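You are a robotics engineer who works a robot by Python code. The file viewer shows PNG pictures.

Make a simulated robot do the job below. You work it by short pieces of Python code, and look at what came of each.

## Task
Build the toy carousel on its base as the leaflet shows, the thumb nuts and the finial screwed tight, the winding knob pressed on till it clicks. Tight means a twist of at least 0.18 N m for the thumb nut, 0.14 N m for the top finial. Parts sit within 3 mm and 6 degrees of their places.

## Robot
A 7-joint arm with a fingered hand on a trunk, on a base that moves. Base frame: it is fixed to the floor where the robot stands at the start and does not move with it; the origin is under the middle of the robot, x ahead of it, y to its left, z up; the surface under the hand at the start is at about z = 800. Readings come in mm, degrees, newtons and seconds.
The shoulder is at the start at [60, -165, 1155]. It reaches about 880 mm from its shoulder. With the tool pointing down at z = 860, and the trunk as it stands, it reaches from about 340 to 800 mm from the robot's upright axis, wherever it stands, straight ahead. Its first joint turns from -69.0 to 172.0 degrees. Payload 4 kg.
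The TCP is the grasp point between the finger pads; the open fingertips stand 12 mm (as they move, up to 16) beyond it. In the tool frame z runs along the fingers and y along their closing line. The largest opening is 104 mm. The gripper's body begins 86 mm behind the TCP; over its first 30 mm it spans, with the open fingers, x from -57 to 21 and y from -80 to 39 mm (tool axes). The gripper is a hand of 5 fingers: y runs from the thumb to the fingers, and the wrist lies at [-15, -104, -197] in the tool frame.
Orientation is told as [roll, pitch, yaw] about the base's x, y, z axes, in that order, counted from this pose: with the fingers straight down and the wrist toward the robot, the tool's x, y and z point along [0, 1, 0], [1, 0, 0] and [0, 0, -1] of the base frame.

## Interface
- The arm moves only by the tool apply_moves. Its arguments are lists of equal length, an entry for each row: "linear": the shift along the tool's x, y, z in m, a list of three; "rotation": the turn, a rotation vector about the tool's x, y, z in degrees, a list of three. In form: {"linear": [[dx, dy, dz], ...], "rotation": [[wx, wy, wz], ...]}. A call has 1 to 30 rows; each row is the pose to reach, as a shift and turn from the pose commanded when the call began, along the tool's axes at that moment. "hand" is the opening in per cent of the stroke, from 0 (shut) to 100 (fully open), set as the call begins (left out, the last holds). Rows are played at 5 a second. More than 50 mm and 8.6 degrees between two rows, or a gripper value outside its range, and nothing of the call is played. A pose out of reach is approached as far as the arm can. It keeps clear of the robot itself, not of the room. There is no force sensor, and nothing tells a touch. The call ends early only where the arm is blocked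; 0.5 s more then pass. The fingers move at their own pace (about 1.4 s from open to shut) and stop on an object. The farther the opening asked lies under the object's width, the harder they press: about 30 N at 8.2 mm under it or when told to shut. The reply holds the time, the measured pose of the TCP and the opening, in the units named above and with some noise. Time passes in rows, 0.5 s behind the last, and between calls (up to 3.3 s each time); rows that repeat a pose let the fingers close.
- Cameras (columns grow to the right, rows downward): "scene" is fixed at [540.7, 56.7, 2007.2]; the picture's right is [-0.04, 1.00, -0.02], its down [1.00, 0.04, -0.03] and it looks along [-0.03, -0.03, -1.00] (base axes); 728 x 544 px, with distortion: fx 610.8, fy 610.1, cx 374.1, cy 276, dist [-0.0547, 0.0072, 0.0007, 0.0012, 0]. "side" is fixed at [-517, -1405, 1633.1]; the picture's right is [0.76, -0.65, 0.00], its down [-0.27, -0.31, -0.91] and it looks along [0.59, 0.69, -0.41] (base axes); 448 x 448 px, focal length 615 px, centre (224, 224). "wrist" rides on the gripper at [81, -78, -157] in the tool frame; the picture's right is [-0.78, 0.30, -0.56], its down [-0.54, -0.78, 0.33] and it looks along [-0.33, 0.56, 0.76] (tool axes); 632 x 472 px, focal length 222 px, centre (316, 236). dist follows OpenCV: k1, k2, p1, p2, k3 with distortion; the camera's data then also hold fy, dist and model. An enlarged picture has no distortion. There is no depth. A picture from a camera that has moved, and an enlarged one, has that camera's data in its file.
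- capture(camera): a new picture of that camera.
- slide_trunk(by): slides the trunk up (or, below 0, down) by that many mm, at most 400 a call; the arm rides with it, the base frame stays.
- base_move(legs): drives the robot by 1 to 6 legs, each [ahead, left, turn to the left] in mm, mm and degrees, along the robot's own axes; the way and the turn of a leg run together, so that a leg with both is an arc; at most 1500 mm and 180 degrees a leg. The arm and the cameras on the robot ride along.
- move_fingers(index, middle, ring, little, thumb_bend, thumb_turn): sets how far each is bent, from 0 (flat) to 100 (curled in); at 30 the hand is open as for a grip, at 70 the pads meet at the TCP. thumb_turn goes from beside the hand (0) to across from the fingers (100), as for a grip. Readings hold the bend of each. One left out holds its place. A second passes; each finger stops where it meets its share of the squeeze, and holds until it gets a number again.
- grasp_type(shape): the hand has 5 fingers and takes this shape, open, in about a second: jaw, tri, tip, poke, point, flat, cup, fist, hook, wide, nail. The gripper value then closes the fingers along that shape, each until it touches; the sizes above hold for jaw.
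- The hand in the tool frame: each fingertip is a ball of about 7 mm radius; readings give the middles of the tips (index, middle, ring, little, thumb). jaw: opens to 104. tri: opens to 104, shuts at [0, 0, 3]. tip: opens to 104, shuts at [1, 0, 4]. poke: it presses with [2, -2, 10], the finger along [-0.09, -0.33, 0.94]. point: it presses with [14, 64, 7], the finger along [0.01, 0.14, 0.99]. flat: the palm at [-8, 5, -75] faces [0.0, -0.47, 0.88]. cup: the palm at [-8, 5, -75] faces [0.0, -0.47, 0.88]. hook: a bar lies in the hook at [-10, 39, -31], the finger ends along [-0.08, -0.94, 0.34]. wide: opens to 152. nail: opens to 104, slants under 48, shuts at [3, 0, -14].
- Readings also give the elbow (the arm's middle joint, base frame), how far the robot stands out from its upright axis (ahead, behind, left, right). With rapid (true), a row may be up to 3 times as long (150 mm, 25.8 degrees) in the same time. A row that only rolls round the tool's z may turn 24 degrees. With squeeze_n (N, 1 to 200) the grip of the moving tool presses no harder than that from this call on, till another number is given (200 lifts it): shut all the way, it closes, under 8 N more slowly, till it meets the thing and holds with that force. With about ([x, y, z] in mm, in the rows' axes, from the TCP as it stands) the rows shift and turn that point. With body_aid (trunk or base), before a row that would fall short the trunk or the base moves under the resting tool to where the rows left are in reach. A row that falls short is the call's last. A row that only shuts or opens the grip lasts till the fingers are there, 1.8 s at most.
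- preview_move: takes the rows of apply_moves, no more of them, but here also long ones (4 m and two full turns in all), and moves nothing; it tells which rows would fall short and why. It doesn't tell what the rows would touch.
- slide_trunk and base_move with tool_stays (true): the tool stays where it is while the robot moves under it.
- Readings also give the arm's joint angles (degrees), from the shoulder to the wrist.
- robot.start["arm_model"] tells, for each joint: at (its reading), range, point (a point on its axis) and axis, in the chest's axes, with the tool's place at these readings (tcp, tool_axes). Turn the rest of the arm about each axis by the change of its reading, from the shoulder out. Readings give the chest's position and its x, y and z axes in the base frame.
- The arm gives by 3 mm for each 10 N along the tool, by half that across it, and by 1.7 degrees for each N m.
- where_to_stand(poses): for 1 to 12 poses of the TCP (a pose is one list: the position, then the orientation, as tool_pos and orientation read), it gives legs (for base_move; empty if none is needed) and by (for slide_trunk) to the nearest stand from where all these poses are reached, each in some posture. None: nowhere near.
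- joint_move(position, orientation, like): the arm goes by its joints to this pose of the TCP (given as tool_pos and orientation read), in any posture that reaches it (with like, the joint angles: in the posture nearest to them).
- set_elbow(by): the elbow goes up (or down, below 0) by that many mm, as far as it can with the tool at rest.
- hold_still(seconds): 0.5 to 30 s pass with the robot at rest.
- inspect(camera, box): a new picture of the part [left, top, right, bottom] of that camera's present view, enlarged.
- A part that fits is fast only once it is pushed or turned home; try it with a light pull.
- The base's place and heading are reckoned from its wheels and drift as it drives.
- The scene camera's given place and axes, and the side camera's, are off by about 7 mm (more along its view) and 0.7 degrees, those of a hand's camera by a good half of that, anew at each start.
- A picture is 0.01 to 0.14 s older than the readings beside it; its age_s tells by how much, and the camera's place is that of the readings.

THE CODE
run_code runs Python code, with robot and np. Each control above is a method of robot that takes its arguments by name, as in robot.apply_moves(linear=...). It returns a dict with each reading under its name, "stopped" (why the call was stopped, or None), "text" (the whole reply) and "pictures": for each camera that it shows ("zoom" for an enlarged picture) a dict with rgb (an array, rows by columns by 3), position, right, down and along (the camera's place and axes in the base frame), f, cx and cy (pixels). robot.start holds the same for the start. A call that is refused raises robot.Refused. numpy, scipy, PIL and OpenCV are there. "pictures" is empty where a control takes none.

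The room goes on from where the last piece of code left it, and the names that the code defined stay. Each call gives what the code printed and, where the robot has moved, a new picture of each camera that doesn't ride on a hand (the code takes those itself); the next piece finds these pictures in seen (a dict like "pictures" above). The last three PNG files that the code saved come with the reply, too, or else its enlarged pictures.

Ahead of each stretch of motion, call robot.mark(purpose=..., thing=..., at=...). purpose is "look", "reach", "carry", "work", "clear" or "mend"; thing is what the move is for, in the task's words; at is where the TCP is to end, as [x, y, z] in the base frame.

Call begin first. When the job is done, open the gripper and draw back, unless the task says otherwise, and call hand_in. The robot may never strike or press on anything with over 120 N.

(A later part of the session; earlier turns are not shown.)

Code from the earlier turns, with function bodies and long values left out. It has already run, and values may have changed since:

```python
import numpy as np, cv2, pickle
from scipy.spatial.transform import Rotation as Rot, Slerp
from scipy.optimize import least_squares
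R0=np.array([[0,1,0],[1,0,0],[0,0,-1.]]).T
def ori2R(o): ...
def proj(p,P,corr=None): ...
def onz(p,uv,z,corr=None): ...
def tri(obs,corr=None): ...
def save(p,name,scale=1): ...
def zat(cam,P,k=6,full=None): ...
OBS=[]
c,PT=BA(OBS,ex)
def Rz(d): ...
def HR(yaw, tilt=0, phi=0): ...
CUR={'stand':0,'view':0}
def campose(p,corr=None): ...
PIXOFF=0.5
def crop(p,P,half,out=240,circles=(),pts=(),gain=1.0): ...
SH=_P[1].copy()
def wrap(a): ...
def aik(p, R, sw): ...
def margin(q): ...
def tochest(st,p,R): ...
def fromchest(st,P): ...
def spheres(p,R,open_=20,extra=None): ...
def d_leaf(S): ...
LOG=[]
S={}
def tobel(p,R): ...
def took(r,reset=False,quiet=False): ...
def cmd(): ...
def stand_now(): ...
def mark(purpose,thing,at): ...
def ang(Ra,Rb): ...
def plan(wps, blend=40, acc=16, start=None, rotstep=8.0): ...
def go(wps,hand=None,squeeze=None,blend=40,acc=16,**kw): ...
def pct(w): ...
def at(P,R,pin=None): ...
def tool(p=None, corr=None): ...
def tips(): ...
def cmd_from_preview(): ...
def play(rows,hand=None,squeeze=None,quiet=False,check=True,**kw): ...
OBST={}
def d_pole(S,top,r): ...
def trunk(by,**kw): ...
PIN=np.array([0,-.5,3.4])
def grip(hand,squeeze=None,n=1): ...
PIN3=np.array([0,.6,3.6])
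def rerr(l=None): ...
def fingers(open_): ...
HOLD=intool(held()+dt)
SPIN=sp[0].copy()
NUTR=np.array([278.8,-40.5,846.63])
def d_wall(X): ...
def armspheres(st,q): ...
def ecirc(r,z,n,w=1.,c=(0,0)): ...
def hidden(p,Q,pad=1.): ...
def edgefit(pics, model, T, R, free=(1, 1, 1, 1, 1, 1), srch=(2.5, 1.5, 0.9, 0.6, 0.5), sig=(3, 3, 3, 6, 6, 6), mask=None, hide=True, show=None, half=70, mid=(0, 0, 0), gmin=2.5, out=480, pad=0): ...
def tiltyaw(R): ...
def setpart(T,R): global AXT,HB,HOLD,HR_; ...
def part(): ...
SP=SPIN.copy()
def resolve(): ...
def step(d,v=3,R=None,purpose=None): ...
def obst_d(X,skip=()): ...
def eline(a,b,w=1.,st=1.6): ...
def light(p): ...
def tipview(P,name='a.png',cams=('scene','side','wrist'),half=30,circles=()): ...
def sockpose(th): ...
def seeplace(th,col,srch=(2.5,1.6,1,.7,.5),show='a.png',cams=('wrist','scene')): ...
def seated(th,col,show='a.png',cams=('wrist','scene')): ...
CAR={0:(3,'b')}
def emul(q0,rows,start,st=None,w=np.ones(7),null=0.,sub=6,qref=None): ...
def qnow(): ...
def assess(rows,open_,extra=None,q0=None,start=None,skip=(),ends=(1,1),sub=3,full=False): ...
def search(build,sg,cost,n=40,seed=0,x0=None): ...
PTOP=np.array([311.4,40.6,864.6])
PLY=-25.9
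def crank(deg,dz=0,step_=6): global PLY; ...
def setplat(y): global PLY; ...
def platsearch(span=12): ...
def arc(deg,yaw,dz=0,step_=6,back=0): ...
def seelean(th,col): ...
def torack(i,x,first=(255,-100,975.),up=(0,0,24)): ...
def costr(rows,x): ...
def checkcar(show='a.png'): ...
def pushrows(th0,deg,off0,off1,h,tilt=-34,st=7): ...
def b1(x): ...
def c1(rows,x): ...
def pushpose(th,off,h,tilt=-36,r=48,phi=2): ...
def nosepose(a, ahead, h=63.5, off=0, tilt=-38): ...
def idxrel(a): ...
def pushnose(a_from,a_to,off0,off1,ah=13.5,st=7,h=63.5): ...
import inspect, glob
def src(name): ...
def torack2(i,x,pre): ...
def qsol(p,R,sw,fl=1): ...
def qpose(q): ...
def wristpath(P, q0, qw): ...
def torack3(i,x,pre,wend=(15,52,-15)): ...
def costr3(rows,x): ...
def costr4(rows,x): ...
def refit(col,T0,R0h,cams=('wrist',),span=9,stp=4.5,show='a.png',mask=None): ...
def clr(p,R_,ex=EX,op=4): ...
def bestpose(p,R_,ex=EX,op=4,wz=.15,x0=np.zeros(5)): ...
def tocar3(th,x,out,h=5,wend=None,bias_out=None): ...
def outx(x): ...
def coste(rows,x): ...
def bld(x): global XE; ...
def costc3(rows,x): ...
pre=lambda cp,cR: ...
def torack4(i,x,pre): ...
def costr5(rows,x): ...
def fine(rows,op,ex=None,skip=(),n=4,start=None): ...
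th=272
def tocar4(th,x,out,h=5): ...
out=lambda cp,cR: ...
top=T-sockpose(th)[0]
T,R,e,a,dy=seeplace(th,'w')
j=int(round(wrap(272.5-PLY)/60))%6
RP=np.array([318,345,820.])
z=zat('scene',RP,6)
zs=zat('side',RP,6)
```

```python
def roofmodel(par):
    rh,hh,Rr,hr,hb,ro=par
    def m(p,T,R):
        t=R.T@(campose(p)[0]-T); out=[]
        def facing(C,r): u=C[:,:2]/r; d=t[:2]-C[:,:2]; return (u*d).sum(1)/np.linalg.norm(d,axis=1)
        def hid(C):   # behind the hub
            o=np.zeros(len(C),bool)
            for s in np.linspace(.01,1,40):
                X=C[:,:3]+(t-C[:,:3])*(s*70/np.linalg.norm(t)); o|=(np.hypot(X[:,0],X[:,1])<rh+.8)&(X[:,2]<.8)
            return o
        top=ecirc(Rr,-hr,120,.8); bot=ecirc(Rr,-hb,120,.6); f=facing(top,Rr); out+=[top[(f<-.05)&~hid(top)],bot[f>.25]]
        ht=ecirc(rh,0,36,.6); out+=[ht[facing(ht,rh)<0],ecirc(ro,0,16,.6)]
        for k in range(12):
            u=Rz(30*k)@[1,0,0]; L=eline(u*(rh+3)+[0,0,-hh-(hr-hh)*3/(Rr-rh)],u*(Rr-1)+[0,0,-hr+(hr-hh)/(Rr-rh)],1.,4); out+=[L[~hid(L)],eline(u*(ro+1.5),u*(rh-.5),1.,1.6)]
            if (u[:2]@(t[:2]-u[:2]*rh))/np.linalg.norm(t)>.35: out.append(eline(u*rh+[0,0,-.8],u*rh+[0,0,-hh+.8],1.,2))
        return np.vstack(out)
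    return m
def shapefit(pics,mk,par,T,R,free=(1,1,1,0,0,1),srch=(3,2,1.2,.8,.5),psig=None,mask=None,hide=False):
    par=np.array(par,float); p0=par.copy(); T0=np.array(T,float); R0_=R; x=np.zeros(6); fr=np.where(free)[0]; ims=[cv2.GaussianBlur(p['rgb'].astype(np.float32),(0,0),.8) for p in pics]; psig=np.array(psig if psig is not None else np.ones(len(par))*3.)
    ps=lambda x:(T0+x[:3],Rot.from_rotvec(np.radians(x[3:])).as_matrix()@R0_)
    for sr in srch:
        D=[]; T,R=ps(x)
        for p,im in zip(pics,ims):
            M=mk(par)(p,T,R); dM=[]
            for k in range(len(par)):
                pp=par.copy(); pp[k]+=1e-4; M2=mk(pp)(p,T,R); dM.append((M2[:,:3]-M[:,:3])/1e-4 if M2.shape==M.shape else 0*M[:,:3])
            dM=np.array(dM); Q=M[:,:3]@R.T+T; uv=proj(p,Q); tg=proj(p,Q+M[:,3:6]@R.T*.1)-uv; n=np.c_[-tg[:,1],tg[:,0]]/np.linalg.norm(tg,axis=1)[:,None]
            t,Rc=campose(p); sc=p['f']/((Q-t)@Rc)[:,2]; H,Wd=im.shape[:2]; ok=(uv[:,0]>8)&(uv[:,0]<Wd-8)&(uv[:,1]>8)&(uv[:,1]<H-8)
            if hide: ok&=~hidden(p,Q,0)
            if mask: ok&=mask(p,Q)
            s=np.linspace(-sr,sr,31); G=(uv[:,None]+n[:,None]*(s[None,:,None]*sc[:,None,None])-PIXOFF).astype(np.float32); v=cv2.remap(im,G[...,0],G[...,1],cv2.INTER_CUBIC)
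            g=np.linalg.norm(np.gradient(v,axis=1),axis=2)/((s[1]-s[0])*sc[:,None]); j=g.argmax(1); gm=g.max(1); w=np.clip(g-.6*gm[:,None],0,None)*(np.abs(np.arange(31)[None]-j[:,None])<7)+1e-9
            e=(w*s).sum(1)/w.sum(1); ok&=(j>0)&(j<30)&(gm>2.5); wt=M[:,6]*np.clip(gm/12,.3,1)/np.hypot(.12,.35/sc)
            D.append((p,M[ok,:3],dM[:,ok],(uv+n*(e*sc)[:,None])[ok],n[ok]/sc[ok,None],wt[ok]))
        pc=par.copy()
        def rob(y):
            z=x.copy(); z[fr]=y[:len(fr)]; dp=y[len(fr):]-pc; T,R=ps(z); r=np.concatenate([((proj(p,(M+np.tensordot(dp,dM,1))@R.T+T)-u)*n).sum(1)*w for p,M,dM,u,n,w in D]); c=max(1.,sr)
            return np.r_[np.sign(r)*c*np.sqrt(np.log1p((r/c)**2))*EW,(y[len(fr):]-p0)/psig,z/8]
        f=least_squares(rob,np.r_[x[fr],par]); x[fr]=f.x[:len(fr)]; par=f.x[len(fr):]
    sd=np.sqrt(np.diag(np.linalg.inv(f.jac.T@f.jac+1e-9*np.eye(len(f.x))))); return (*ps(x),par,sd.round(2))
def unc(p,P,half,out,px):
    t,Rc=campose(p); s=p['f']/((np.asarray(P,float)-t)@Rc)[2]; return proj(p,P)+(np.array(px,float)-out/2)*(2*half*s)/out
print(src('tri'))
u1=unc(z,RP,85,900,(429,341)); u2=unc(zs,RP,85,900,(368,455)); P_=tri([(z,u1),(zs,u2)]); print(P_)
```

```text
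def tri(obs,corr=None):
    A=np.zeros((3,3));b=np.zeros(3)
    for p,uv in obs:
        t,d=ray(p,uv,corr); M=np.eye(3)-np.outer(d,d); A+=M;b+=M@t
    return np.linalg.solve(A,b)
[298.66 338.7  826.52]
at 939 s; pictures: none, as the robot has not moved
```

```python
e1=onz(z,unc(z,RP,85,900,(428,714)),807); e2=onz(z,unc(z,RP,85,900,(379,10)),807); y0=np.degrees(np.arctan2(*(e1-e2)[[1,0]])); print(e1,e2,y0,np.linalg.norm(e1-e2)/2)
z=zat('scene',P_,6); zs=zat('side',P_,6)
smask=lambda p,Q: (proj(p,Q)[:,0]<proj(p,P_)[0]+ (48*p['f']/((P_-campose(p)[0])@campose(p)[1])[2])) if p['cam']=='side' else np.ones(len(Q),bool)
RT,RR,RPAR,sd=shapefit([z,zs],roofmodel,[12.3,10,68,19.5,24,3.4],P_,Rz(y0),mask=smask); print(RT,tiltyaw(RR),RPAR.round(2),sd)
RT,RR,RPAR,sd=shapefit([z,zs],roofmodel,RPAR,RT,RR,mask=smask,srch=(1.2,.8,.5)); print(RT,tiltyaw(RR),RPAR.round(2),sd)
print(edgefit([z,zs],roofmodel(RPAR),RT,RR,free=(1,1,1,0,0,1),mask=smask,srch=(.8,.5),show='a.png',half=75,out=700,mid=(0,0,-15)))
```

```text
[366.39 346.24 807.  ] [231.58 330.78 807.  ] 6.541618054480367 67.84721573649726
[298.78 338.65 826.44] (array([0., 0.]), 6.8) [12.    9.99 67.86 20.01 25.4   3.37] [0.03 0.04 0.09 0.04 0.13 0.15 0.07 0.14 0.24 0.15]
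[298.78 338.63 826.44] (array([0., 0.]), 6.8) [11.99  9.99 67.86 20.   25.26  3.38] [0.03 0.04 0.09 0.04 0.13 0.15 0.07 0.14 0.26 0.15]
(array([298.78, 338.64, 826.43]), array([[ 0.99, -0.12,  0.  ],
       [ 0.12,  0.99,  0.  ],
       [ 0.  ,  0.  ,  1.  ]]), array([0.03, 0.04, 0.05, 0.  , 0.  , 0.04]), [('scene', 339, 0.94), ('side', 298, 0.83)])
at 939 s; pictures: a.png
```

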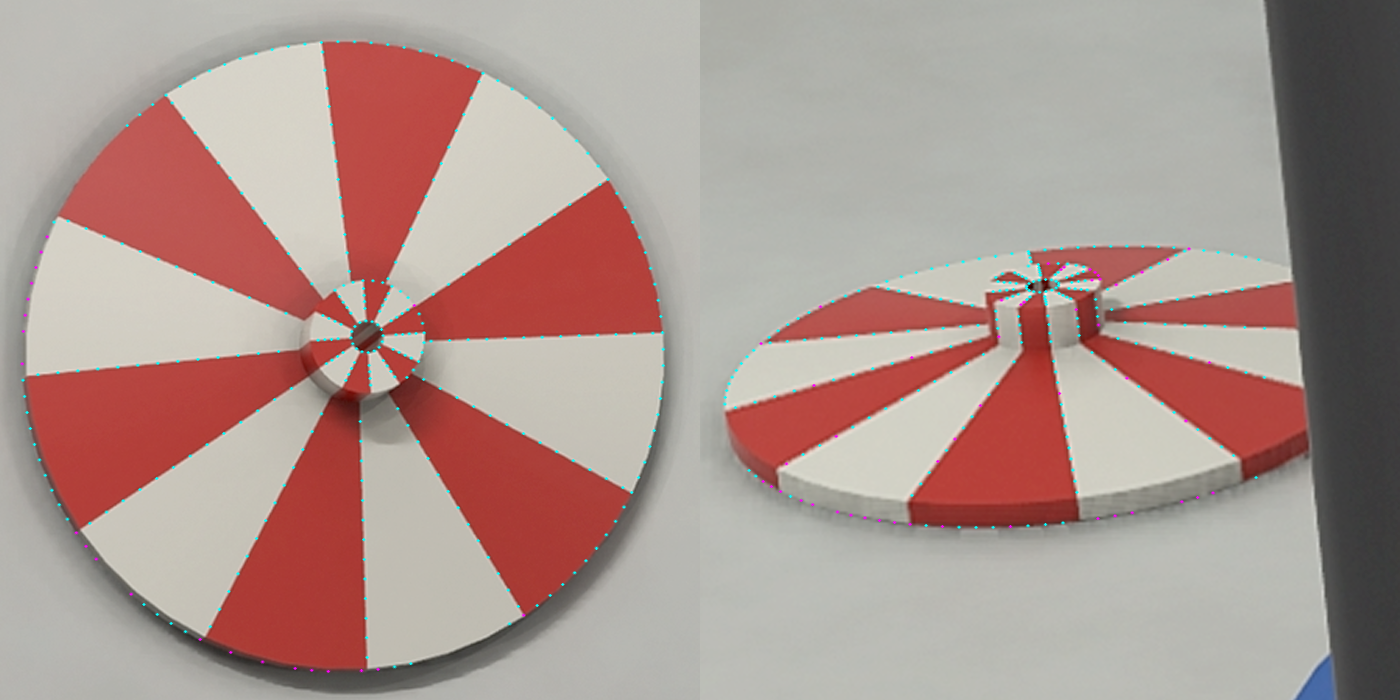

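```python
n=0
for L in LOG[::-1]:
    r=L['r']; F=np.array(r['fingertips'])
    if 300<r['t']<640 and 12<r['grip_width']<42 and n<400:
        n+=1
        if n%28==0: print(r['t'],r['grip_width'],np.round(r['tool_pos']),F.tolist())
print(src('trunk')); print(src('fingers')); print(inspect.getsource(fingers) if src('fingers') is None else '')
print(S['r'].keys()); print(PIN,PIN3)
```

```text
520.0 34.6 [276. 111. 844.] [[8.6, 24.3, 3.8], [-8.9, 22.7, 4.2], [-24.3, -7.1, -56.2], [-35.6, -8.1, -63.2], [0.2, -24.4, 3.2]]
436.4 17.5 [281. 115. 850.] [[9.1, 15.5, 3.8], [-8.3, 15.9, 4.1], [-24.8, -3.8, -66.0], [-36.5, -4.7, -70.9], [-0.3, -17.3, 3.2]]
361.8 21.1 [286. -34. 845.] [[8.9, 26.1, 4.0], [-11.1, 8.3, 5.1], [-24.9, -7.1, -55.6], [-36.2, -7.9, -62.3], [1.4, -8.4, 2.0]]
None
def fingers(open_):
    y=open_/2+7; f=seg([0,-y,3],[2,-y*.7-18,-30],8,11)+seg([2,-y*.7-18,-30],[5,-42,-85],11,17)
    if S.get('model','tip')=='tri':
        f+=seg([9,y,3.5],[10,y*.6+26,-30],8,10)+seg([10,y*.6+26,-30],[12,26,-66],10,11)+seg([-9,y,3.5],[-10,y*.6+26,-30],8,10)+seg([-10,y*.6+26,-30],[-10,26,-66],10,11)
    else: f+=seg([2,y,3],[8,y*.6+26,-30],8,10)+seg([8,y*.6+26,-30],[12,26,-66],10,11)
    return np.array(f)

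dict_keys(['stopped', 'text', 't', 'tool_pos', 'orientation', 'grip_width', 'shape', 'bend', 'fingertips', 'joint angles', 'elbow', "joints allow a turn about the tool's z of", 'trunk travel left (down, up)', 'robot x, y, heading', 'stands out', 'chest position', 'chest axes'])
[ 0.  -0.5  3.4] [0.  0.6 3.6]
at 939 s; pictures: none, as the robot has not moved
```

```python
for n in ['trunk','locate','marks','resolve','toworld','tobel','armspheres','basenow']:
    s=src(n)
    if s is None:
        try: s=inspect.getsource(globals()[n])
        except Exception as ex: 
            s=n+': '+str(ex)
            for f in glob.glob('/workdir/runs/start0/lib*.py'):
                t=open(f).read()
                if 'def '+n+'(' in t: s=f+t[t.index('def '+n+'('):][:900]
    print(s)
print(S['r']['trunk travel left (down, up)'],stand_now(),S['r']['stands out'])
```

```text
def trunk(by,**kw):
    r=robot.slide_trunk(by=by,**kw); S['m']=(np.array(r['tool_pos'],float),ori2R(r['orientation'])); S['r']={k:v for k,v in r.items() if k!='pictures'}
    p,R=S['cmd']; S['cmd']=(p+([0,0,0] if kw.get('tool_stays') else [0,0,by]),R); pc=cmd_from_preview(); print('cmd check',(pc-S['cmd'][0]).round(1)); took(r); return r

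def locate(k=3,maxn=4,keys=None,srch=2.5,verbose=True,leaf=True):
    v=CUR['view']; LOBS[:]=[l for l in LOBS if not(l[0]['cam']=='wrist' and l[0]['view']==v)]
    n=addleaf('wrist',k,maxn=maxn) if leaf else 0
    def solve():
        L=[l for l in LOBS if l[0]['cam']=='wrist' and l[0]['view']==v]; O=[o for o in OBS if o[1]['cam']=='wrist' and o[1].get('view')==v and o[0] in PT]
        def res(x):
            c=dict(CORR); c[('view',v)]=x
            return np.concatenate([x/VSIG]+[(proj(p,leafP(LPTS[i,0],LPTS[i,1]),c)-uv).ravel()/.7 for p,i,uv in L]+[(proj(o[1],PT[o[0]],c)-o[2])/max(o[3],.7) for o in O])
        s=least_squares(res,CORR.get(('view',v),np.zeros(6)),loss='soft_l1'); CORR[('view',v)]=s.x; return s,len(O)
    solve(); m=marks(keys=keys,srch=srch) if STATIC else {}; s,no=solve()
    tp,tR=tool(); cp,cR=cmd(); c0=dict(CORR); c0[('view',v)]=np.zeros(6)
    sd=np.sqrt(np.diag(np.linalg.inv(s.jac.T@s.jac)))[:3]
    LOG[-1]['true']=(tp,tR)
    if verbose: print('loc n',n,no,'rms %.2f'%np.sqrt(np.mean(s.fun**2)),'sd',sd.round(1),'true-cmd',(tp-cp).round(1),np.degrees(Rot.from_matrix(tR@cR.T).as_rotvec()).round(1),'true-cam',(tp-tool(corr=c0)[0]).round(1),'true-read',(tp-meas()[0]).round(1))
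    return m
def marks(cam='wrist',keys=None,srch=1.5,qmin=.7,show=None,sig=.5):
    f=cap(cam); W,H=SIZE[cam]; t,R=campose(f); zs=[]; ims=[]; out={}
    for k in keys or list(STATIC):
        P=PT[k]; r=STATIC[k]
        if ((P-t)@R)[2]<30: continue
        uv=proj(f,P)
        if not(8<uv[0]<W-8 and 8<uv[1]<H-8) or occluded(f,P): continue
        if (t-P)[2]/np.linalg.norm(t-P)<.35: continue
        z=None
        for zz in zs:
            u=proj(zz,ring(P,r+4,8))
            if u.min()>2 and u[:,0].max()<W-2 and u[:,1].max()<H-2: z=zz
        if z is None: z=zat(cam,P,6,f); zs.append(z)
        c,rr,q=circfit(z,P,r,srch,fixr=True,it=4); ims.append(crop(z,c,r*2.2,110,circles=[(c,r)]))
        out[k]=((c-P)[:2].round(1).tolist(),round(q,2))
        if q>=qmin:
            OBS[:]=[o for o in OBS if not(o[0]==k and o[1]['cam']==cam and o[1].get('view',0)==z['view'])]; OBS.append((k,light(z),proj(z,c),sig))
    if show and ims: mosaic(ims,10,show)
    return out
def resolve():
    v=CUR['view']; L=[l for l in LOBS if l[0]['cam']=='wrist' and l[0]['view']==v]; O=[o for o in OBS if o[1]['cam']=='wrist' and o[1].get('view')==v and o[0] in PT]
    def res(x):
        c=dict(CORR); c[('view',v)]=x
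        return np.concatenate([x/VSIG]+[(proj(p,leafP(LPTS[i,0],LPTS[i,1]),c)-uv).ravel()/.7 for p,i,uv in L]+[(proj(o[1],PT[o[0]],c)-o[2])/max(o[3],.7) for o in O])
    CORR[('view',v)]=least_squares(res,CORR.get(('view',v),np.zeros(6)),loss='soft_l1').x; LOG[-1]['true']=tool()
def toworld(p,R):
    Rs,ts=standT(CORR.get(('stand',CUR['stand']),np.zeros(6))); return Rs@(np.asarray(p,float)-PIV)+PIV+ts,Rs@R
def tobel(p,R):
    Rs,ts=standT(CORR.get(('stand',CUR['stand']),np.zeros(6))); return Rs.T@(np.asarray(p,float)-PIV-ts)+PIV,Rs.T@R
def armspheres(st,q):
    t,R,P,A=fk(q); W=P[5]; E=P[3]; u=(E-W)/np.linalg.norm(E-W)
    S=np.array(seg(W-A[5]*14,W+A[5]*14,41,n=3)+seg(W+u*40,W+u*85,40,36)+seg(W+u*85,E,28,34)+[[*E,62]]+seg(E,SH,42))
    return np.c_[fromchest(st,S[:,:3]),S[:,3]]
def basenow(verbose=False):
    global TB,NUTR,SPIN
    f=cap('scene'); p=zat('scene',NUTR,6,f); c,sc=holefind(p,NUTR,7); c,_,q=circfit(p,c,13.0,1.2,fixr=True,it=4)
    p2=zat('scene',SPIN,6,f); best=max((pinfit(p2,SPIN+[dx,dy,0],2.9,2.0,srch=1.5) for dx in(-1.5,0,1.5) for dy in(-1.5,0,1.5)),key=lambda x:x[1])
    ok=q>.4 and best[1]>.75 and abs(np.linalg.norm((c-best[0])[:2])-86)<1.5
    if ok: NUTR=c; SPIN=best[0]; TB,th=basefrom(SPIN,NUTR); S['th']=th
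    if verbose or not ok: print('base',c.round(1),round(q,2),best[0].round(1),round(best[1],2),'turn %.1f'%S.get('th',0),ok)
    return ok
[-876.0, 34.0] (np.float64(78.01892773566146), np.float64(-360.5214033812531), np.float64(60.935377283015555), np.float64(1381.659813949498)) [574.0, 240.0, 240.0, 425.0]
at 939 s; pictures: none, as the robot has not moved
```

```python
S['model']='tri'; st0=stand_now(); print(SH,fromchest(st0,SH))
def qs(st,p,R,sw):
    return aik(*tochest(st,p,R),sw)
def best(st,p,R,sws=range(20,141,10),fl=None):
    o=[]
    for sw in sws:
        for q in qs(st,p,R,sw):
            if fl is not None and (q[5]>0)!=(fl>0): continue
            X=armspheres(st,q); c=min(d_leaf(X),d_pole(X,SP,8),d_wall(X)); o.append((min(margin(q).min(),c,30),sw,q,c))
    return max(o,key=lambda x:x[0]) if o else None
for cz in (1300,1250,1200,1150,1100):
    st=(*st0[:3],cz); print('chest',cz)
    for yw in (75,90,105):
        R=HR(yw,0,0); b=best(st,at(RT-[0,0,3.5],R,PIN3),R); b2=best(st,at(np.r_[SP[:2],958],R,PIN3),R)
        print('  yaw',yw,'pick',None if b is None else (round(b[0]),b[1],b[2].round().astype(int).tolist(),round(b[3])),'place',None if b2 is None else (round(b2[0]),b2[1],b2[2].round().astype(int).tolist(),round(b2[3])))
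```

```text
[  58.3 -161.5    0.5] [ 247.5  -388.02 1382.16]
chest 1300
  yaw 75 pick None place (22, 30, [20, 19, -38, 122, 11, -91, 31], 120)
  yaw 90 pick None place (23, 20, [15, 13, -27, 121, 18, -90, 7], 145)
  yaw 105 pick None place (26, 30, [20, 21, -30, 118, 34, -85, -1], 114)
chest 1250
  yaw 75 pick None place (19, 50, [39, 30, -52, 125, 25, -94, 49], 57)
  yaw 90 pick None place (20, 40, [31, 27, -39, 124, 30, -91, 25], 67)
  yaw 105 pick None place (23, 40, [30, 28, -36, 121, 42, -87, 9], 64)
chest 1200
  yaw 75 pick (13, 80, [72, -10, -88, 31, 54, -46, 38], 56) place (17, 60, [53, 34, -59, 127, 36, -96, 57], 31)
  yaw 90 pick (15, 80, [72, -8, -87, 28, 69, -41, 13], 59) place (18, 50, [44, 32, -46, 126, 40, -93, 35], 29)
  yaw 105 pick (10, 90, [74, -13, -96, 14, 104, -40, -25], 67) place (21, 40, [37, 27, -34, 123, 46, -93, 12], 38)
chest 1150
  yaw 75 pick (17, 90, [79, -6, -95, 39, 61, -49, 43], 54) place (16, 70, [69, 37, -66, 128, 48, -95, 65], 20)
  yaw 90 pick (19, 90, [79, -4, -95, 37, 75, -43, 19], 59) place (18, 80, [79, 44, -76, 126, 58, -77, 53], 26)
  yaw 105 pick (17, 90, [79, -6, -94, 29, 94, -43, -12], 63) place (20, 80, [78, 46, -75, 124, 67, -68, 34], 23)
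chest 1100
  yaw 75 pick (19, 90, [83, -4, -93, 44, 63, -54, 43], 44) place (17, 80, [85, 39, -73, 127, 60, -91, 69], 23)
  yaw 90 pick (21, 90, [83, -2, -93, 42, 75, -48, 21], 51) place (19, 90, [97, 45, -86, 125, 69, -72, 56], 40)
  yaw 105 pick (20, 90, [83, -3, -92, 36, 92, -47, -7], 57) place (21, 90, [97, 47, -87, 123, 78, -63, 36], 36)
at 939 s; pictures: none, as the robot has not moved
```

```python
FP=PT['fin']
for nm,P,cz in (('spindle',np.r_[SP[:2],985],1381),('finial',np.r_[FP[:2],825],1381),('roof',RT-[0,0,3.5],1185)):
    st=(*st0[:3],cz); print(nm)
    for yw in range(-60,241,20):
        R=HR(yw,0,0); p=at(P,R,PIN3); s=''
        for fl in (0,1):
            b=best(st,p,R,range(20,141,20),fl); s+='   '+('-' if b is None or b[0]<8 else '%d sw%d %s'%(b[0],b[1],b[2].round().astype(int).tolist()))
        d=obst_d(spheres(p,R,40),('fin','roof','spin','col')); k=min(d,key=d.get)
        if len(s)>12: print(' ',yw,s,k,round(d[k]))
```

```text
spindle
  -60    -   20 sw120 [89, 2, -126, 75, -74, 91, 9] p5 54
  -40    -   20 sw120 [90, 2, -127, 82, -84, 91, 0] p0 54
  -20    -   19 sw120 [92, 3, -128, 91, -96, 89, -10] p0 55
  0    14 sw100 [80, 13, -113, 99, 58, -100, 154]   18 sw120 [93, 5, -129, 99, -109, 86, -19] p0 54
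  20    20 sw100 [80, 17, -114, 106, 47, -95, 140]   20 sw100 [80, 17, -114, 106, -133, 95, -40] p2 54
  40    28 sw100 [80, 23, -115, 112, 36, -86, 124]   19 sw100 [80, 23, -115, 112, -144, 86, -56] p2 55
  60    28 sw60 [41, 32, -72, 116, 13, -87, 74]   13 sw120 [94, 21, -133, 116, -148, 65, -57] p2 54
  80    27 sw20 [10, 14, -31, 116, 8, -82, 17]   9 sw100 [78, 37, -114, 116, -154, 59, -94] p1 54
  100    30 sw20 [11, 14, -25, 114, 24, -80, -7]   19 sw80 [55, 44, -85, 114, -144, 53, -139] p1 55
  120    30 sw20 [14, 14, -21, 109, 38, -84, -29]   20 sw20 [14, 14, -21, 109, -142, 84, 151] p1 54
  140    30 sw40 [26, 26, -36, 102, 61, -78, -39]   30 sw40 [26, 26, -36, 102, -119, 78, 141] p4 54
  160    30 sw60 [43, 33, -57, 93, 82, -72, -56]   30 sw60 [43, 33, -57, 93, -98, 72, 124] p4 55
  180    30 sw60 [47, 29, -59, 85, 89, -83, -75]   30 sw60 [47, 29, -59, 85, -91, 83, 105] p4 54
  200    30 sw80 [64, 27, -83, 77, 106, -81, -95]   30 sw80 [64, 27, -83, 77, -74, 81, 85] p3 54
  220    30 sw100 [78, 20, -106, 71, 121, -81, -116]   30 sw100 [78, 20, -106, 71, -59, 81, 64] p3 55
  240    24 sw100 [78, 15, -106, 67, 116, -91, -130]   24 sw100 [78, 15, -106, 67, -64, 91, 50] p3 54
finial
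  -60    23 sw140 [40, 76, -101, 73, 57, -55, 146]   23 sw140 [40, 76, -101, 73, -123, 55, -34] wall 2
  -40    30 sw20 [-5, 16, 48, 79, -16, -66, 59]   22 sw140 [21, 79, -83, 79, -142, 49, -39] wall 12
  -20    30 sw20 [-8, 14, 54, 81, -4, -55, 33]   - wall 7
  0    30 sw20 [-9, 14, 59, 80, 14, -51, 2]   - wall 8
  20    30 sw20 [-9, 16, 64, 76, 33, -54, -30]   22 sw100 [-43, 52, 17, 76, -138, 19, -145] wall 7
  40    30 sw20 [-8, 21, 66, 68, 46, -62, -57]   30 sw40 [-18, 27, 54, 68, -122, 53, 132] wall 3
  60    30 sw20 [-5, 28, 67, 57, 53, -72, -79]   30 sw20 [-5, 28, 67, 57, -127, 72, 101] wall -1
  80    26 sw60 [-16, 45, 36, 43, 90, -66, -95]   26 sw60 [-16, 45, 36, 43, -90, 66, 85] wall 1
roof
  60    10 sw80 [73, -13, -88, 29, 46, -54, 57]   10 sw80 [73, -13, -88, 29, -134, 54, -123] table 13
  80    15 sw80 [73, -7, -87, 34, 57, -46, 32]   15 sw80 [73, -7, -87, 34, -123, 46, -148] table 13
  100    15 sw80 [73, -8, -86, 26, 81, -41, -6]   8 sw20 [63, -15, -29, 26, -151, 52, 163] table 13
at 939 s; pictures: none, as the robot has not moved
```

```python
S['model']='tip'; S['bias']=(np.zeros(3),np.eye(3)); st=stand_now(); DZ=195
OBST['roof']=(RT.copy(),68)
YR=82; RG=HR(YR,0,0); GH=at(RT+[0,0,-3.5+24+DZ],RG,PIN3); print(GH)
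cp,cR=cmd(); pre=[(cp+[0,-2,26],cR,16),(cp+[-8,-6,75],cR,36)]; qa=emul(qnow(),plan(pre,blend=12,acc=14),cmd())[-1]; print(qa.round())
def toroof(x):
    qe=qsol(GH,RG,85,0); P=np.array([pre[-1][0],[292+x[0],40,1030+x[1]],[290+x[0],130,1042+x[1]],[294,235,1044],GH]); s=np.array([0,.25+x[2],.5+x[3],.75+x[4],1])
    o=wristpath(P,qa,[qa[4:]+(qe[4:]-qa[4:])*v+np.array([x[5],x[6],x[7]])*4*v*(1-v) for v in s])
    rows=plan(pre+[(p,R_,46) for q,p,R_ in o[1:-1]]+[(GH,RG,46)],blend=[12,30,50,50,50],acc=14); return rows+[rows[-1]]
rows=toroof(np.zeros(8)); o=assess(rows,20,ends=(2,1),full=True); print(emul(qnow(),rows,cmd())[::2].round().astype(int))
```

```text
[ 298.7   338.04 1045.54]
[ 54.  41. -75.  90. -66.  80.  42.]
p5:6/99 p5:14/99 spin:28/99 spin:29/99 spin:29/99 spin:27/99 spin:28/99 spin:32/99 spin:35/99 spin:40/99 spin:47/99 spin:55/99 spin:62/99 spin:69/99 spin:79/99 spin:91/99 spin:106/99 spin:123/99 spin:140/99 spin:160/99 spin:185/99 roof:203/99 roof:205/99 roof:207/99 roof:208/99 roof:208/99
n 26 arm 111 margin 0 dq 49 q [109, -23, -147, 54, 0, 14, 172] elbow [ 267.  -59. 1466.] miss 231
[[  50   37  -77   80  -68   79   33]
 [  52   39  -76   87  -67   79   38]
 [  51   42  -72   90  -62   76   43]
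 [  46   44  -68   91  -55   67   46]
 [  40   45  -63   92  -49   56   48]
 [  37   44  -61   93  -45   45   54]
 [  35   41  -60   94  -43   32   62]
 [  38   39  -64   94  -42   17   73]
 [  53   36  -82   91  -37    0   90]
 [  69   29  -99   86  -20  -13   99]
 [  88   15 -121   78   10  -19  101]
 [ 104  -11 -147   62   66   -5   94]
 [ 109  -23 -147   54    1   14  172]]
at 939 s; pictures: none, as the robot has not moved
```

```python
def jpath(qa,qe,op=20,ex=None,n=16,skip=()):
    o=[]
    for s in np.linspace(0,1,n+1):
        q=qa+(qe-qa)*s; p,R_=qpose(q); d=obst_d(spheres(p,R_,op,ex),skip); k=min(d,key=d.get); X=armspheres(stand_now(),q); o.append((p.round().astype(int).tolist(),k,round(d[k]),round(min(d_leaf(X),d_pole(X,SP,4)))))
    return o
qe=qsol(GH,RG,85,0); print(qe.round(),margin(qe).round())
for r_ in jpath(qa,qe): print(r_)
def srch2():
    def cost(rows,x):
        o=assess(rows,20,ends=(3,1)); return o['n']+2*max(0,22-o['hand'][0])+max(0,12-o['m'])+.7*max(0,o['dq']-16)+30*(o['q'][5]>0)+.3*max(0,o['miss']-8)+.1*abs(o['q'][2]+90)
    return search(toroof,[15,10,.06,.06,.05,20,15,20],cost,n=70,seed=2)
rows=srch2(); o=assess(rows,20,ends=(2,1),full=True)
```

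```text
[ 76.  -6. -91.  37.  63. -46.  31.] [ 94.  17.  56.  35. 101.  69. 141.]
([305, -14, 998], 'spin', 35, 131)
([277, 31, 1018], 'spin', 36, 134)
([257, 77, 1039], 'spin', 74, 138)
([245, 123, 1061], 'spin', 110, 143)
([240, 168, 1081], 'spin', 109, 150)
([242, 212, 1098], 'spin', 103, 157)
([249, 253, 1111], 'spin', 108, 166)
([261, 289, 1118], 'spin', 122, 175)
([275, 320, 1121], 'spin', 141, 186)
([290, 346, 1118], 'spin', 165, 194)
([304, 364, 1110], 'spin', 189, 204)
([315, 375, 1099], 'spin', 213, 216)
([323, 380, 1086], 'spin', 237, 225)
([325, 378, 1073], 'roof', 229, 233)
([323, 369, 1060], 'roof', 218, 243)
([314, 355, 1050], 'roof', 210, 254)
([300, 337, 1043], 'roof', 206, 266)
search cost 143.5 [ 56.2 -23.4  -0.1  -0.3   0.3  48.3  18.7   2.8]
p5:6/99 p5:14/99 spin:28/99 spin:29/99 spin:28/99 spin:27/99 spin:30/85 spin:30/66 spin:33/52 spin:43/41 spin:60/34 leaf:65/33 leaf:70/39 leaf:87/58 spin:95/78 spin:99/99 spin:105/99 spin:112/99 spin:121/99 spin:131/99 spin:142/99 spin:154/99 spin:169/99 spin:185/99 roof:206/99 roof:207/99 roof:207/99 roof:208/99 roof:208/99
n 29 arm 33 margin 0 dq 16 q [109, -23, -147, 54, 0, 14, 172] elbow [ 267.  -59. 1466.] miss 231
at 939 s; pictures: none, as the robot has not moved
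```

```python
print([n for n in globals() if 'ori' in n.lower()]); print(src('ori2R'),src('R2ori'),src('cmd_from_preview'))
def R2o(R):
    o=Rot.from_matrix(R@R0.T).as_euler('xyz',degrees=True); assert ang(ori2R(o),R)<.01; return o
def jmove(p,R,like):
    pb,Rb=tobel(p,R); r=robot.joint_move(position=[float(v) for v in pb],orientation=[float(v) for v in R2o(Rb)],like=[float(v) for v in like])
    S['cmd']=(pb,Rb); took(r); print(r['text'][:150].replace('\n',' | ')); print('cmd check',(cmd_from_preview()-pb).round(1)); return r
print(R2o(tobel(GH,RG)[1]))
pre=[(cp+[0,-2,26],cR,16),(cp+[-8,-6,100],cR,36)]; rows=plan(pre,blend=12,acc=14); o=assess(rows,20,ends=(1,0),full=True)
print(min(r_[2] for r_ in jpath(o['q'],qe)))
mark('clear','horse',rows[-1][0]); play(rows,quiet=True)
mark('reach','roof',GH); r=jmove(GH,RG,qe)
```

```text
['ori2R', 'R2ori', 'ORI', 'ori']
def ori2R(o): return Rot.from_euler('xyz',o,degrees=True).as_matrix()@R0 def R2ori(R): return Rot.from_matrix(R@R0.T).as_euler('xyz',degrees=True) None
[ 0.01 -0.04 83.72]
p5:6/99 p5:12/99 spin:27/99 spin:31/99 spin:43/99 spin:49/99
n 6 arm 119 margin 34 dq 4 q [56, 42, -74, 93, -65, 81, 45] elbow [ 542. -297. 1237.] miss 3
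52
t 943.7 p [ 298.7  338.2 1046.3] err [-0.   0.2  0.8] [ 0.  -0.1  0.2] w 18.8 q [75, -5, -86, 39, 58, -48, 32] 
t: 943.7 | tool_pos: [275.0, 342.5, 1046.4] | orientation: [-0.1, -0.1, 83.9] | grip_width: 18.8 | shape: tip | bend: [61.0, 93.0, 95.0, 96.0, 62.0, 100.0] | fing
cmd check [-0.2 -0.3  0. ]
at 944 s; pictures: scene, side
```

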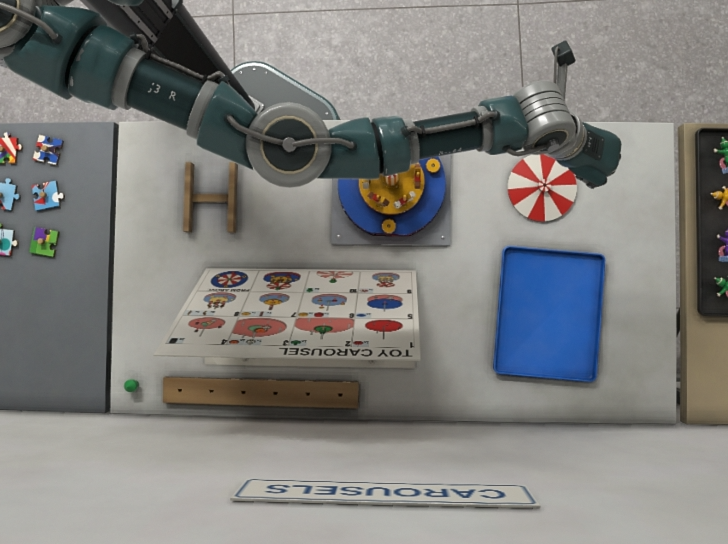

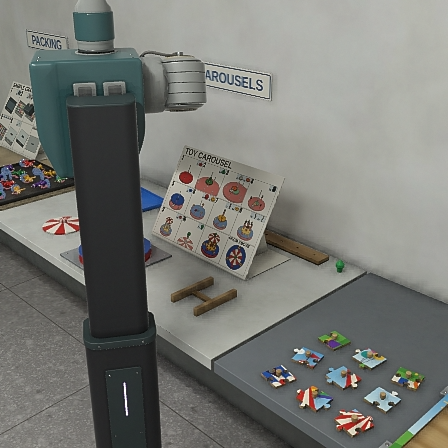

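```python
st=stand_now(); X=armspheres((*st[:3],st[3]-DZ-24),qnow()); print('arm to spindle',d_pole(X,SP,3),'leaf',d_leaf(X), 'low',(X[:,2]-X[:,3]).min())
assert d_pole(X,SP,3)>35
mark('reach','roof',GH-[0,0,DZ])
r=robot.grasp_type(shape='tri'); took(r); S['model']='tri'
trunk(-DZ)
def seeroof(T0,R0_,cams=('wrist','scene'),free=(1,1,1,1,1,1),sig=(3,3,3,5,5,5),srch=(3,2,1.2,.8,.5),show='a.png',k=2.2):
    pics=[zat(c,T0+R0_@[0,0,-12],k if c=='wrist' else 6) for c in cams]
    return edgefit(pics,roofmodel(RPAR),T0,R0_,free=free,sig=sig,srch=srch,show=show,half=75,out=600,mid=(0,0,-12),pad=1)
def roofmark(verbose=True):
    v=CUR['view']; OBS[:]=[o for o in OBS if not(o[0].startswith('rf_') and o[1].get('view')==v)]
    z=zat('wrist',RT+[0,0,-12],2.2); T,R,sd,info=edgefit([z],roofmodel(RPAR),RT,RR,sig=(4,4,4,1,1,1.5),srch=(4,3,2,1.2,.8,.5),show='a.png',half=75,out=700,mid=(0,0,-12),pad=1)
    for j,d in enumerate(([0,0,0],[60,0,-19],[-60,0,-19],[0,60,-19],[0,-60,-19])):
        n='rf_%d_%d'%(v,j); PT[n]=RT+RR@d; OBS.append((n,light(z),proj(z,T+R@d),.7))
    resolve()
    if verbose: print('roof seen',(T-RT).round(1),tiltyaw(R),info,sd,'err',rerr())
roofmark(); roofmark(); tp,tR=tool(); print('pinch-hub',(tp+tR@PIN3-RT).round(1))
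```

```text
arm to spindle 54.07131936425079 leaf 182.04895513997337 low 984.6236375774862
t 944.6 p [ 298.8  338.4 1045.8] err [0.1 0.4 0.3] [-0.  -0.1  0.2] w 94.7 q [75, -5, -86, 38, 58, -48, 31] 
cmd check [-0.3  0.1  0.5]
t 948.4 p [298.4 338.7 850. ] err [-0.3  0.8 -0.5] [ 0.  -0.1  0.2] w 96.8 q [75, -5, -87, 38, 58, -48, 32] 
roof seen [ 0.6  1.2 -0.6] (array([0. , 0.2]), 6.7) [('wrist', 277, 0.71)] [0.16 0.12 0.33 0.2  0.26 0.11] err (array([-1. ,  0.4,  0.3]), array([-0.18, -0.14,  0.11]))
roof seen [ 0.   0.1 -0.2] (array([0.1, 0.2]), 6.8) [('wrist', 278, 0.73)] [0.16 0.12 0.33 0.19 0.26 0.1 ] err (array([-0.9,  0.4,  0.4]), array([-0.17, -0.14,  0.1 ]))
pinch-hub [-0.9  0.2 20.9]
at 952 s; pictures: scene, side, a.png
```

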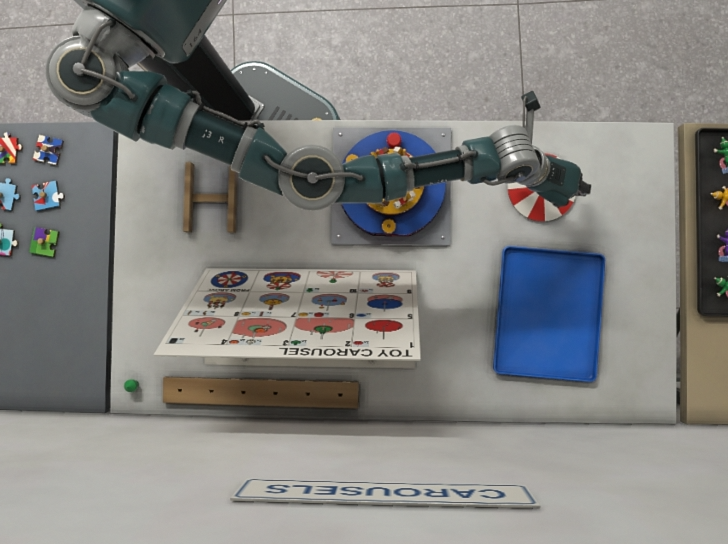

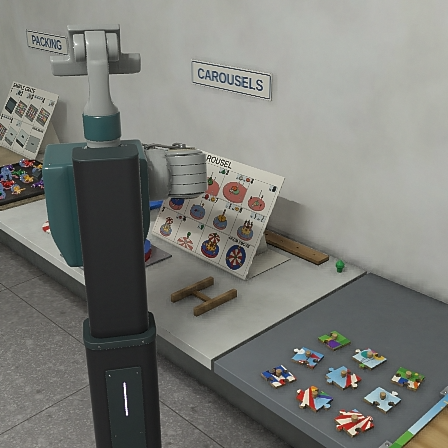

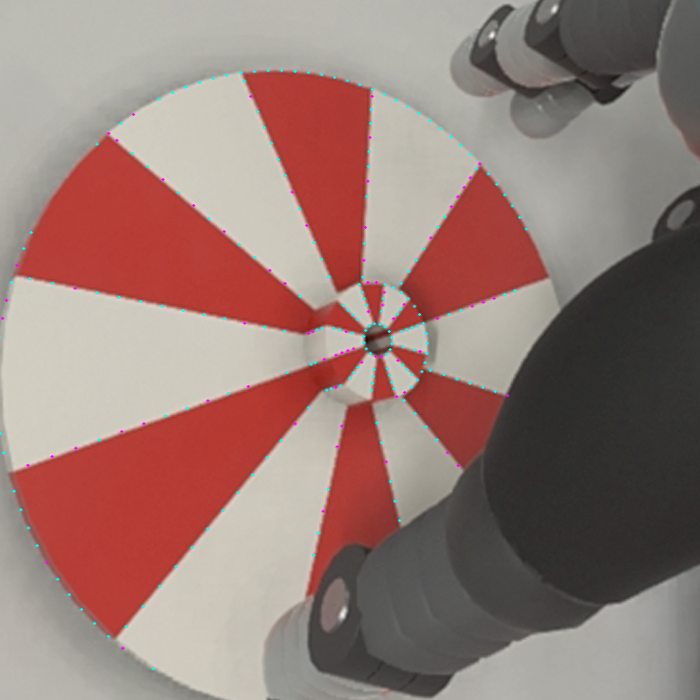

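```python
THING='roof'; cp,cR=cmd(); tp,tR=tool(); d=RT+[0,0,-3.1]-(tp+tR@PIN3); p=cp+d*[.8,.8,1]; mark('reach','roof',p)
rows=plan([(p+[0,0,8],cR,7),(p,cR,4)],blend=3,acc=4); rows+=[rows[-1]]; print(len(rows)); play(rows,hand=pct(40))
roofmark(); tp,tR=tool(); print('pinch-hub',(tp+tR@PIN3-RT).round(1),'tips',(tips()-RT).round(1)[[0,1,4]].tolist()); tipview(RT,cams=('scene','wrist'),name='b.png',half=40)
```

```text
7
t 955.0 p [299.9 338.1 826.6] err [0.4 0.4 0. ] [ 0.  -0.1  0.2] w 41.0 q [73, -7, -86, 34, 58, -45, 29] 
roof seen [-0.3  1.   0.1] (array([-0. ,  0.1]), 6.8) [('wrist', 247, 0.85)] [0.13 0.1  0.22 0.2  0.28 0.1 ] err (array([-0.7,  0.7,  0.2]), array([-0.02, -0.22,  0.13]))
pinch-hub [ 0.   0.4 -3.3] tips [[-4.0, 28.2, -3.7], [12.9, 24.9, -4.0], [-4.1, -27.9, -2.4]]
at 955 s; pictures: scene, side, a.png, b.png
```

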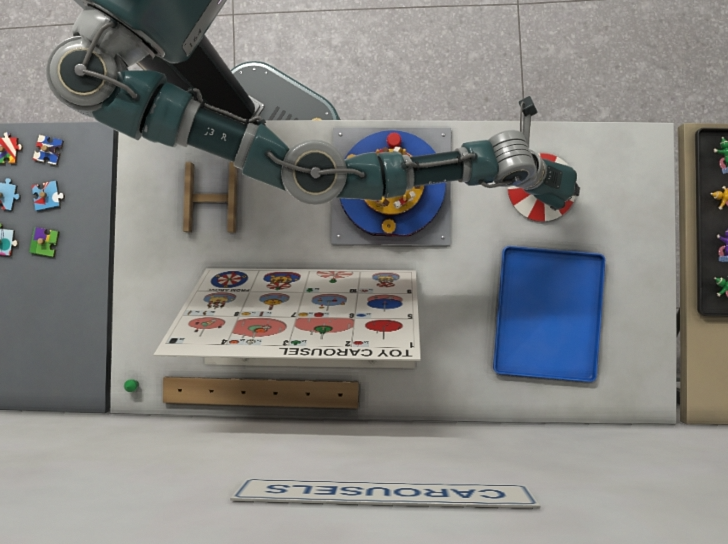

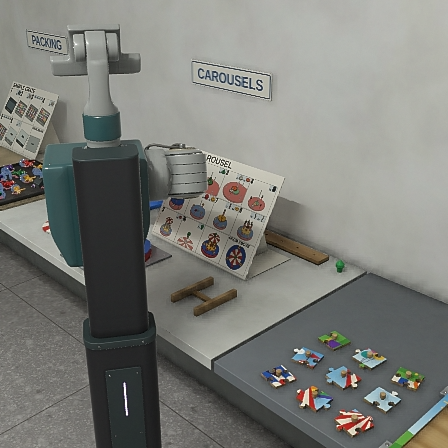

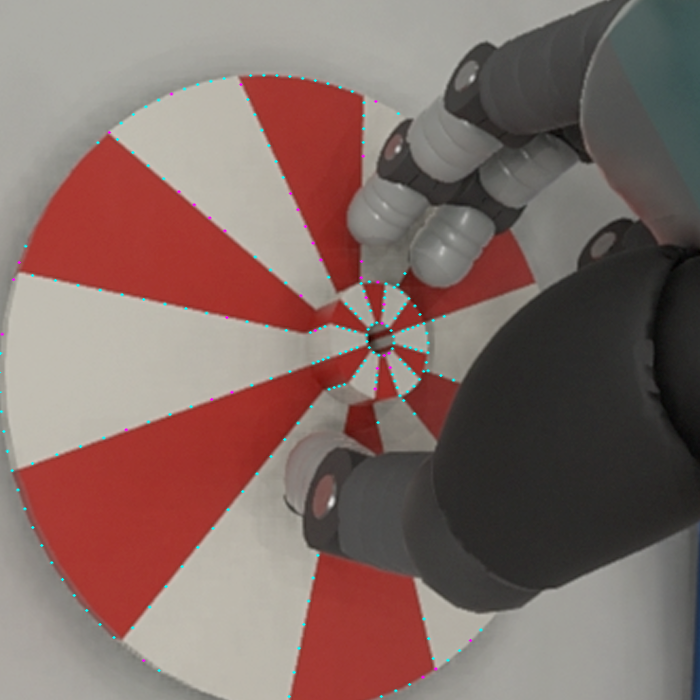

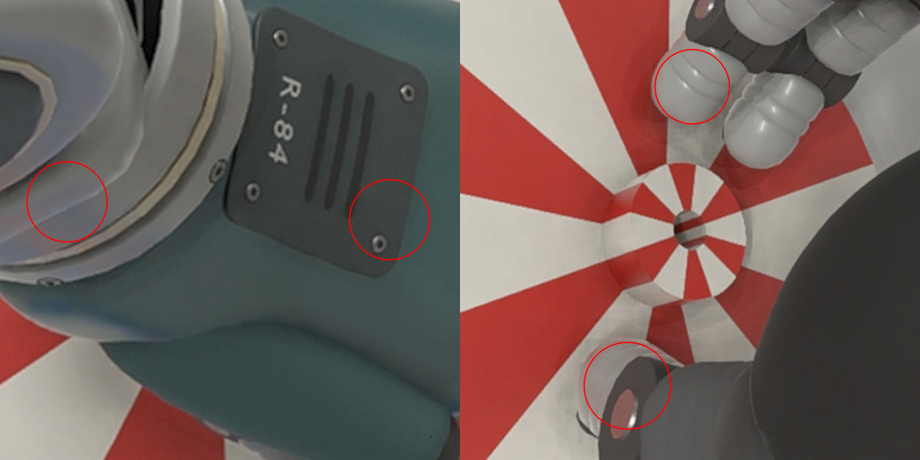

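```python
print(src('grip'))
cp,cR=cmd(); mark('reach','roof',cp); play([(cp,cR)]*5,hand=0,squeeze=12,check=False)
T,R,sd,info=seeroof(RT,RR,show='b.png'); F=np.array(S['r']['fingertips'])[[0,1,4]]; print('gripped',(T-RT).round(1),tiltyaw(R),info,F.tolist(),(tips()-T).round(1)[[0,1,4]].tolist()); setpart(T,R)
assert abs(F[0,0]-F[1,0])>14 and min(F[0,1],F[1,1])>11 and F[2,1]<-13
p=cp+[0,0,12]; mark('carry','roof',p); go([(p,cR,4)],acc=3)
T0,R0h=part(); T,R,sd,info=seeroof(T0,R0h,srch=(4,3,2,1.2,.8,.5)); print('lifted',(T-RT).round(1),'slid',(T-T0).round(1),tiltyaw(R),info,np.array(S['r']['fingertips'])[[0,1,4]].tolist(),(tips()-T).round(1)[[0,1,4]].tolist())
```

```text
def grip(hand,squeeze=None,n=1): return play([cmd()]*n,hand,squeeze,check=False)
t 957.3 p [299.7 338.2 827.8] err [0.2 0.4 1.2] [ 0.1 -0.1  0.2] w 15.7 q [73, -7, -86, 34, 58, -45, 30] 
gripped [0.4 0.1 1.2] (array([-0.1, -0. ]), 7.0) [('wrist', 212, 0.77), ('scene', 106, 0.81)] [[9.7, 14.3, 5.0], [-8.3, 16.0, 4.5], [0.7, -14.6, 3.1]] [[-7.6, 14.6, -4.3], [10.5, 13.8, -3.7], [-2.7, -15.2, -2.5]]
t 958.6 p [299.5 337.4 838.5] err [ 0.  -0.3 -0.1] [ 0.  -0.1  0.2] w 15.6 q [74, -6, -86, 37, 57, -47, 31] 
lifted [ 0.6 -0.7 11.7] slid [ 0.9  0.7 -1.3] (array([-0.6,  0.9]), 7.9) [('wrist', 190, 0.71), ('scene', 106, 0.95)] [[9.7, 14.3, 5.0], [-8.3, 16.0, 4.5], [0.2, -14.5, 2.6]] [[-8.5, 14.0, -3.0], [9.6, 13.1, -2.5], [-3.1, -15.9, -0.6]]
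at 959 s; pictures: scene, side, b.png, a.png
```

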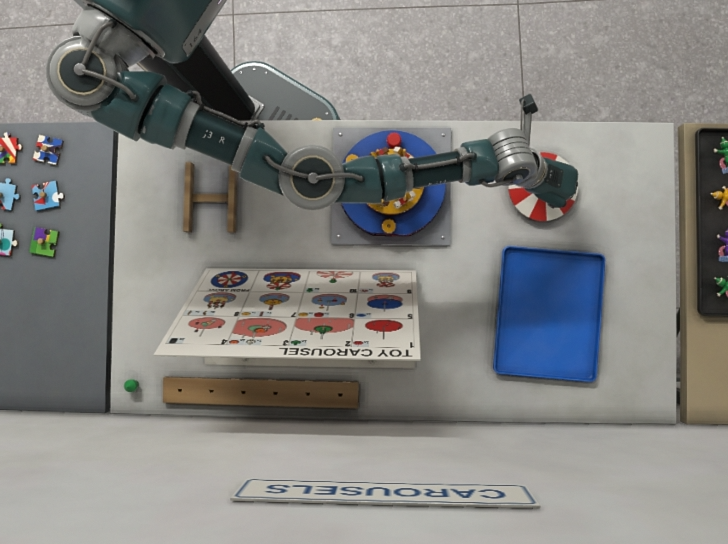

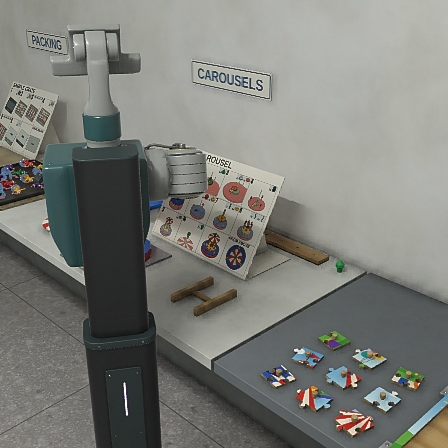

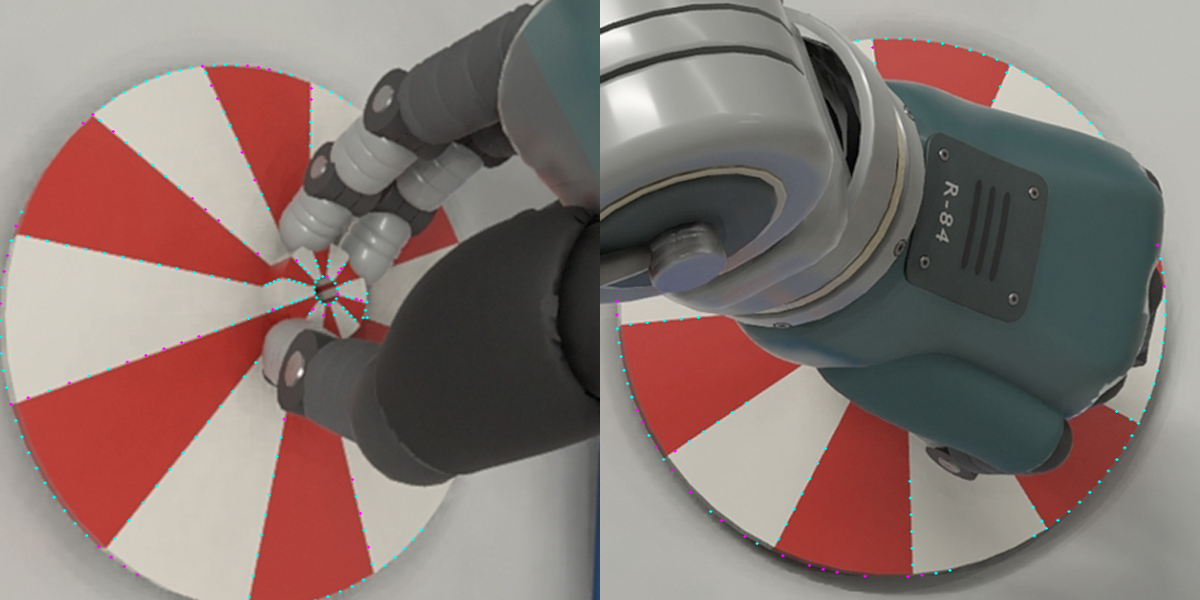

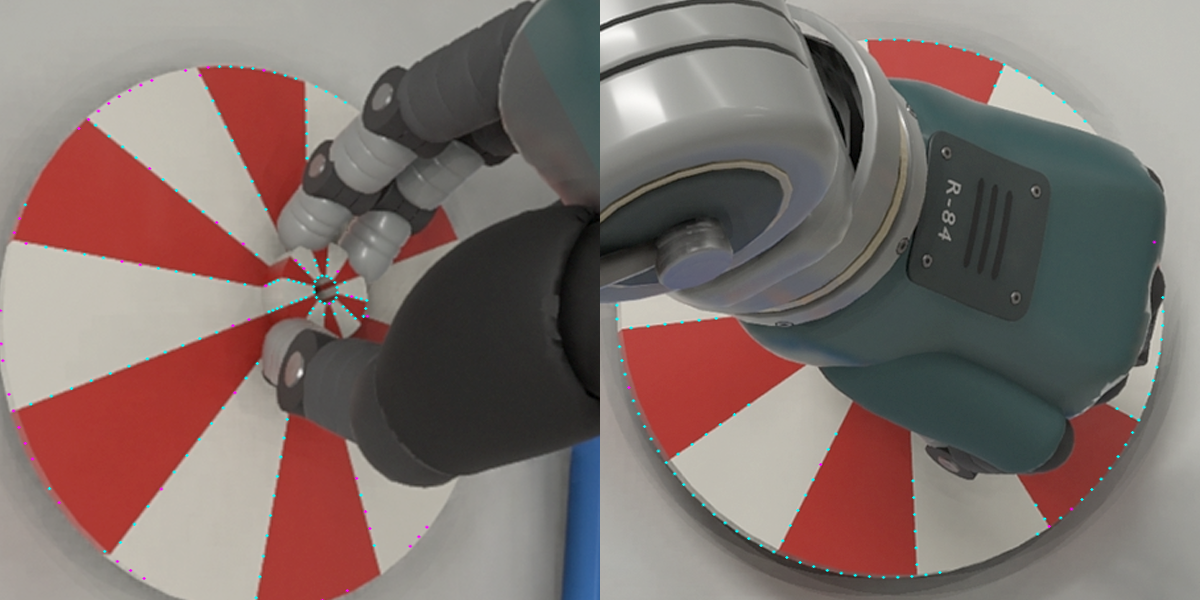

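```python
T,R,sd,info=seeroof(T,R,cams=('wrist',),srch=(2,1.2,.8,.5),show=None); setpart(T,R); print(sd,info,HOLD.round(2),(tips()-T).round(1)[[0,1,4]].tolist())
mark('carry','roof',cmd()[0]+[0,0,180]); trunk(180)
T0,R0h=part(); T,R,sd,info=seeroof(T0,R0h,cams=('wrist',),srch=(3,2,1.2,.8,.5)); print('slid',(T-T0).round(1),tiltyaw(R),tiltyaw(R0h),info,np.array(S['r']['fingertips'])[[0,1,4]].tolist(),(tips()-T).round(1)[[0,1,4]].tolist()); setpart(T,R)
checkcar('b.png'); print(SP,SPIN,PTOP,NUTR)
```

```text
[0.13 0.1  0.21 0.2  0.31 0.11] [('wrist', 210, 0.81)] [-0.16  1.06  0.97] [[-7.9, 14.5, -4.0], [10.2, 13.7, -3.5], [-2.5, -15.4, -1.6]]
cmd check [-0.1 -0.1  0.3]
t 961.3 p [ 300.6  337.7 1018.1] err [ 1.1 -0.1 -0.5] [-0.  -0.   0.2] w 16.4 q [74, -6, -87, 37, 58, -47, 31] 
slid [ 0.1 -0.3  0.3] (array([-1. ,  0.8]), 5.7) (array([-0.3,  1.3]), 7.9) [('wrist', 209, 0.85)] [[8.5, 14.1, 4.3], [-9.0, 15.9, 2.9], [0.9, -14.7, 3.1]] [[-6.9, 14.4, -3.7], [10.7, 13.8, -2.2], [-3.3, -15.2, -2.4]]
  platform [311.76  40.71 864.6 ] 152.9 [('scene', 59, 0.98)] [0.09 0.09 6.  ]
  horse 0 b at 333: top [0.1 0.5] collar [0.1 0.4] tilt [0.  0.1] yaw 0.8 [('scene', 223, 0.73)]
  horse 2 w at 33: top [-0.4  0.7] collar [-0.1  0.6] tilt [-0.2  0.1] yaw 0.9 [('scene', 244, 0.82)]
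  horse 1 b at 93: top [-0.3  0.3] collar [-0.6  0.6] tilt [ 0.2 -0.3] yaw -0.4 [('scene', 187, 0.65)]
  horse 4 w at 153: top [0. 0.] collar [0. 0.] tilt [0. 0.] yaw 0.0 [('scene', 0, 0)]
  horse 3 b at 213: top [0. 0.] collar [0. 0.] tilt [0. 0.] yaw 0.0 [('scene', 0, 0)]
  horse 5 w at 273: top [ 0.1 -0.1] collar [-0.   0.2] tilt [ 0.1 -0.2] yaw 2.5 [('scene', 81, 0.7)]
[311.76  40.71 973.7 ] [312.67  41.   973.69] [311.76  40.71 864.6 ] [274.61 -36.97 846.63]
at 961 s; pictures: scene, side, a.png, b.png
```

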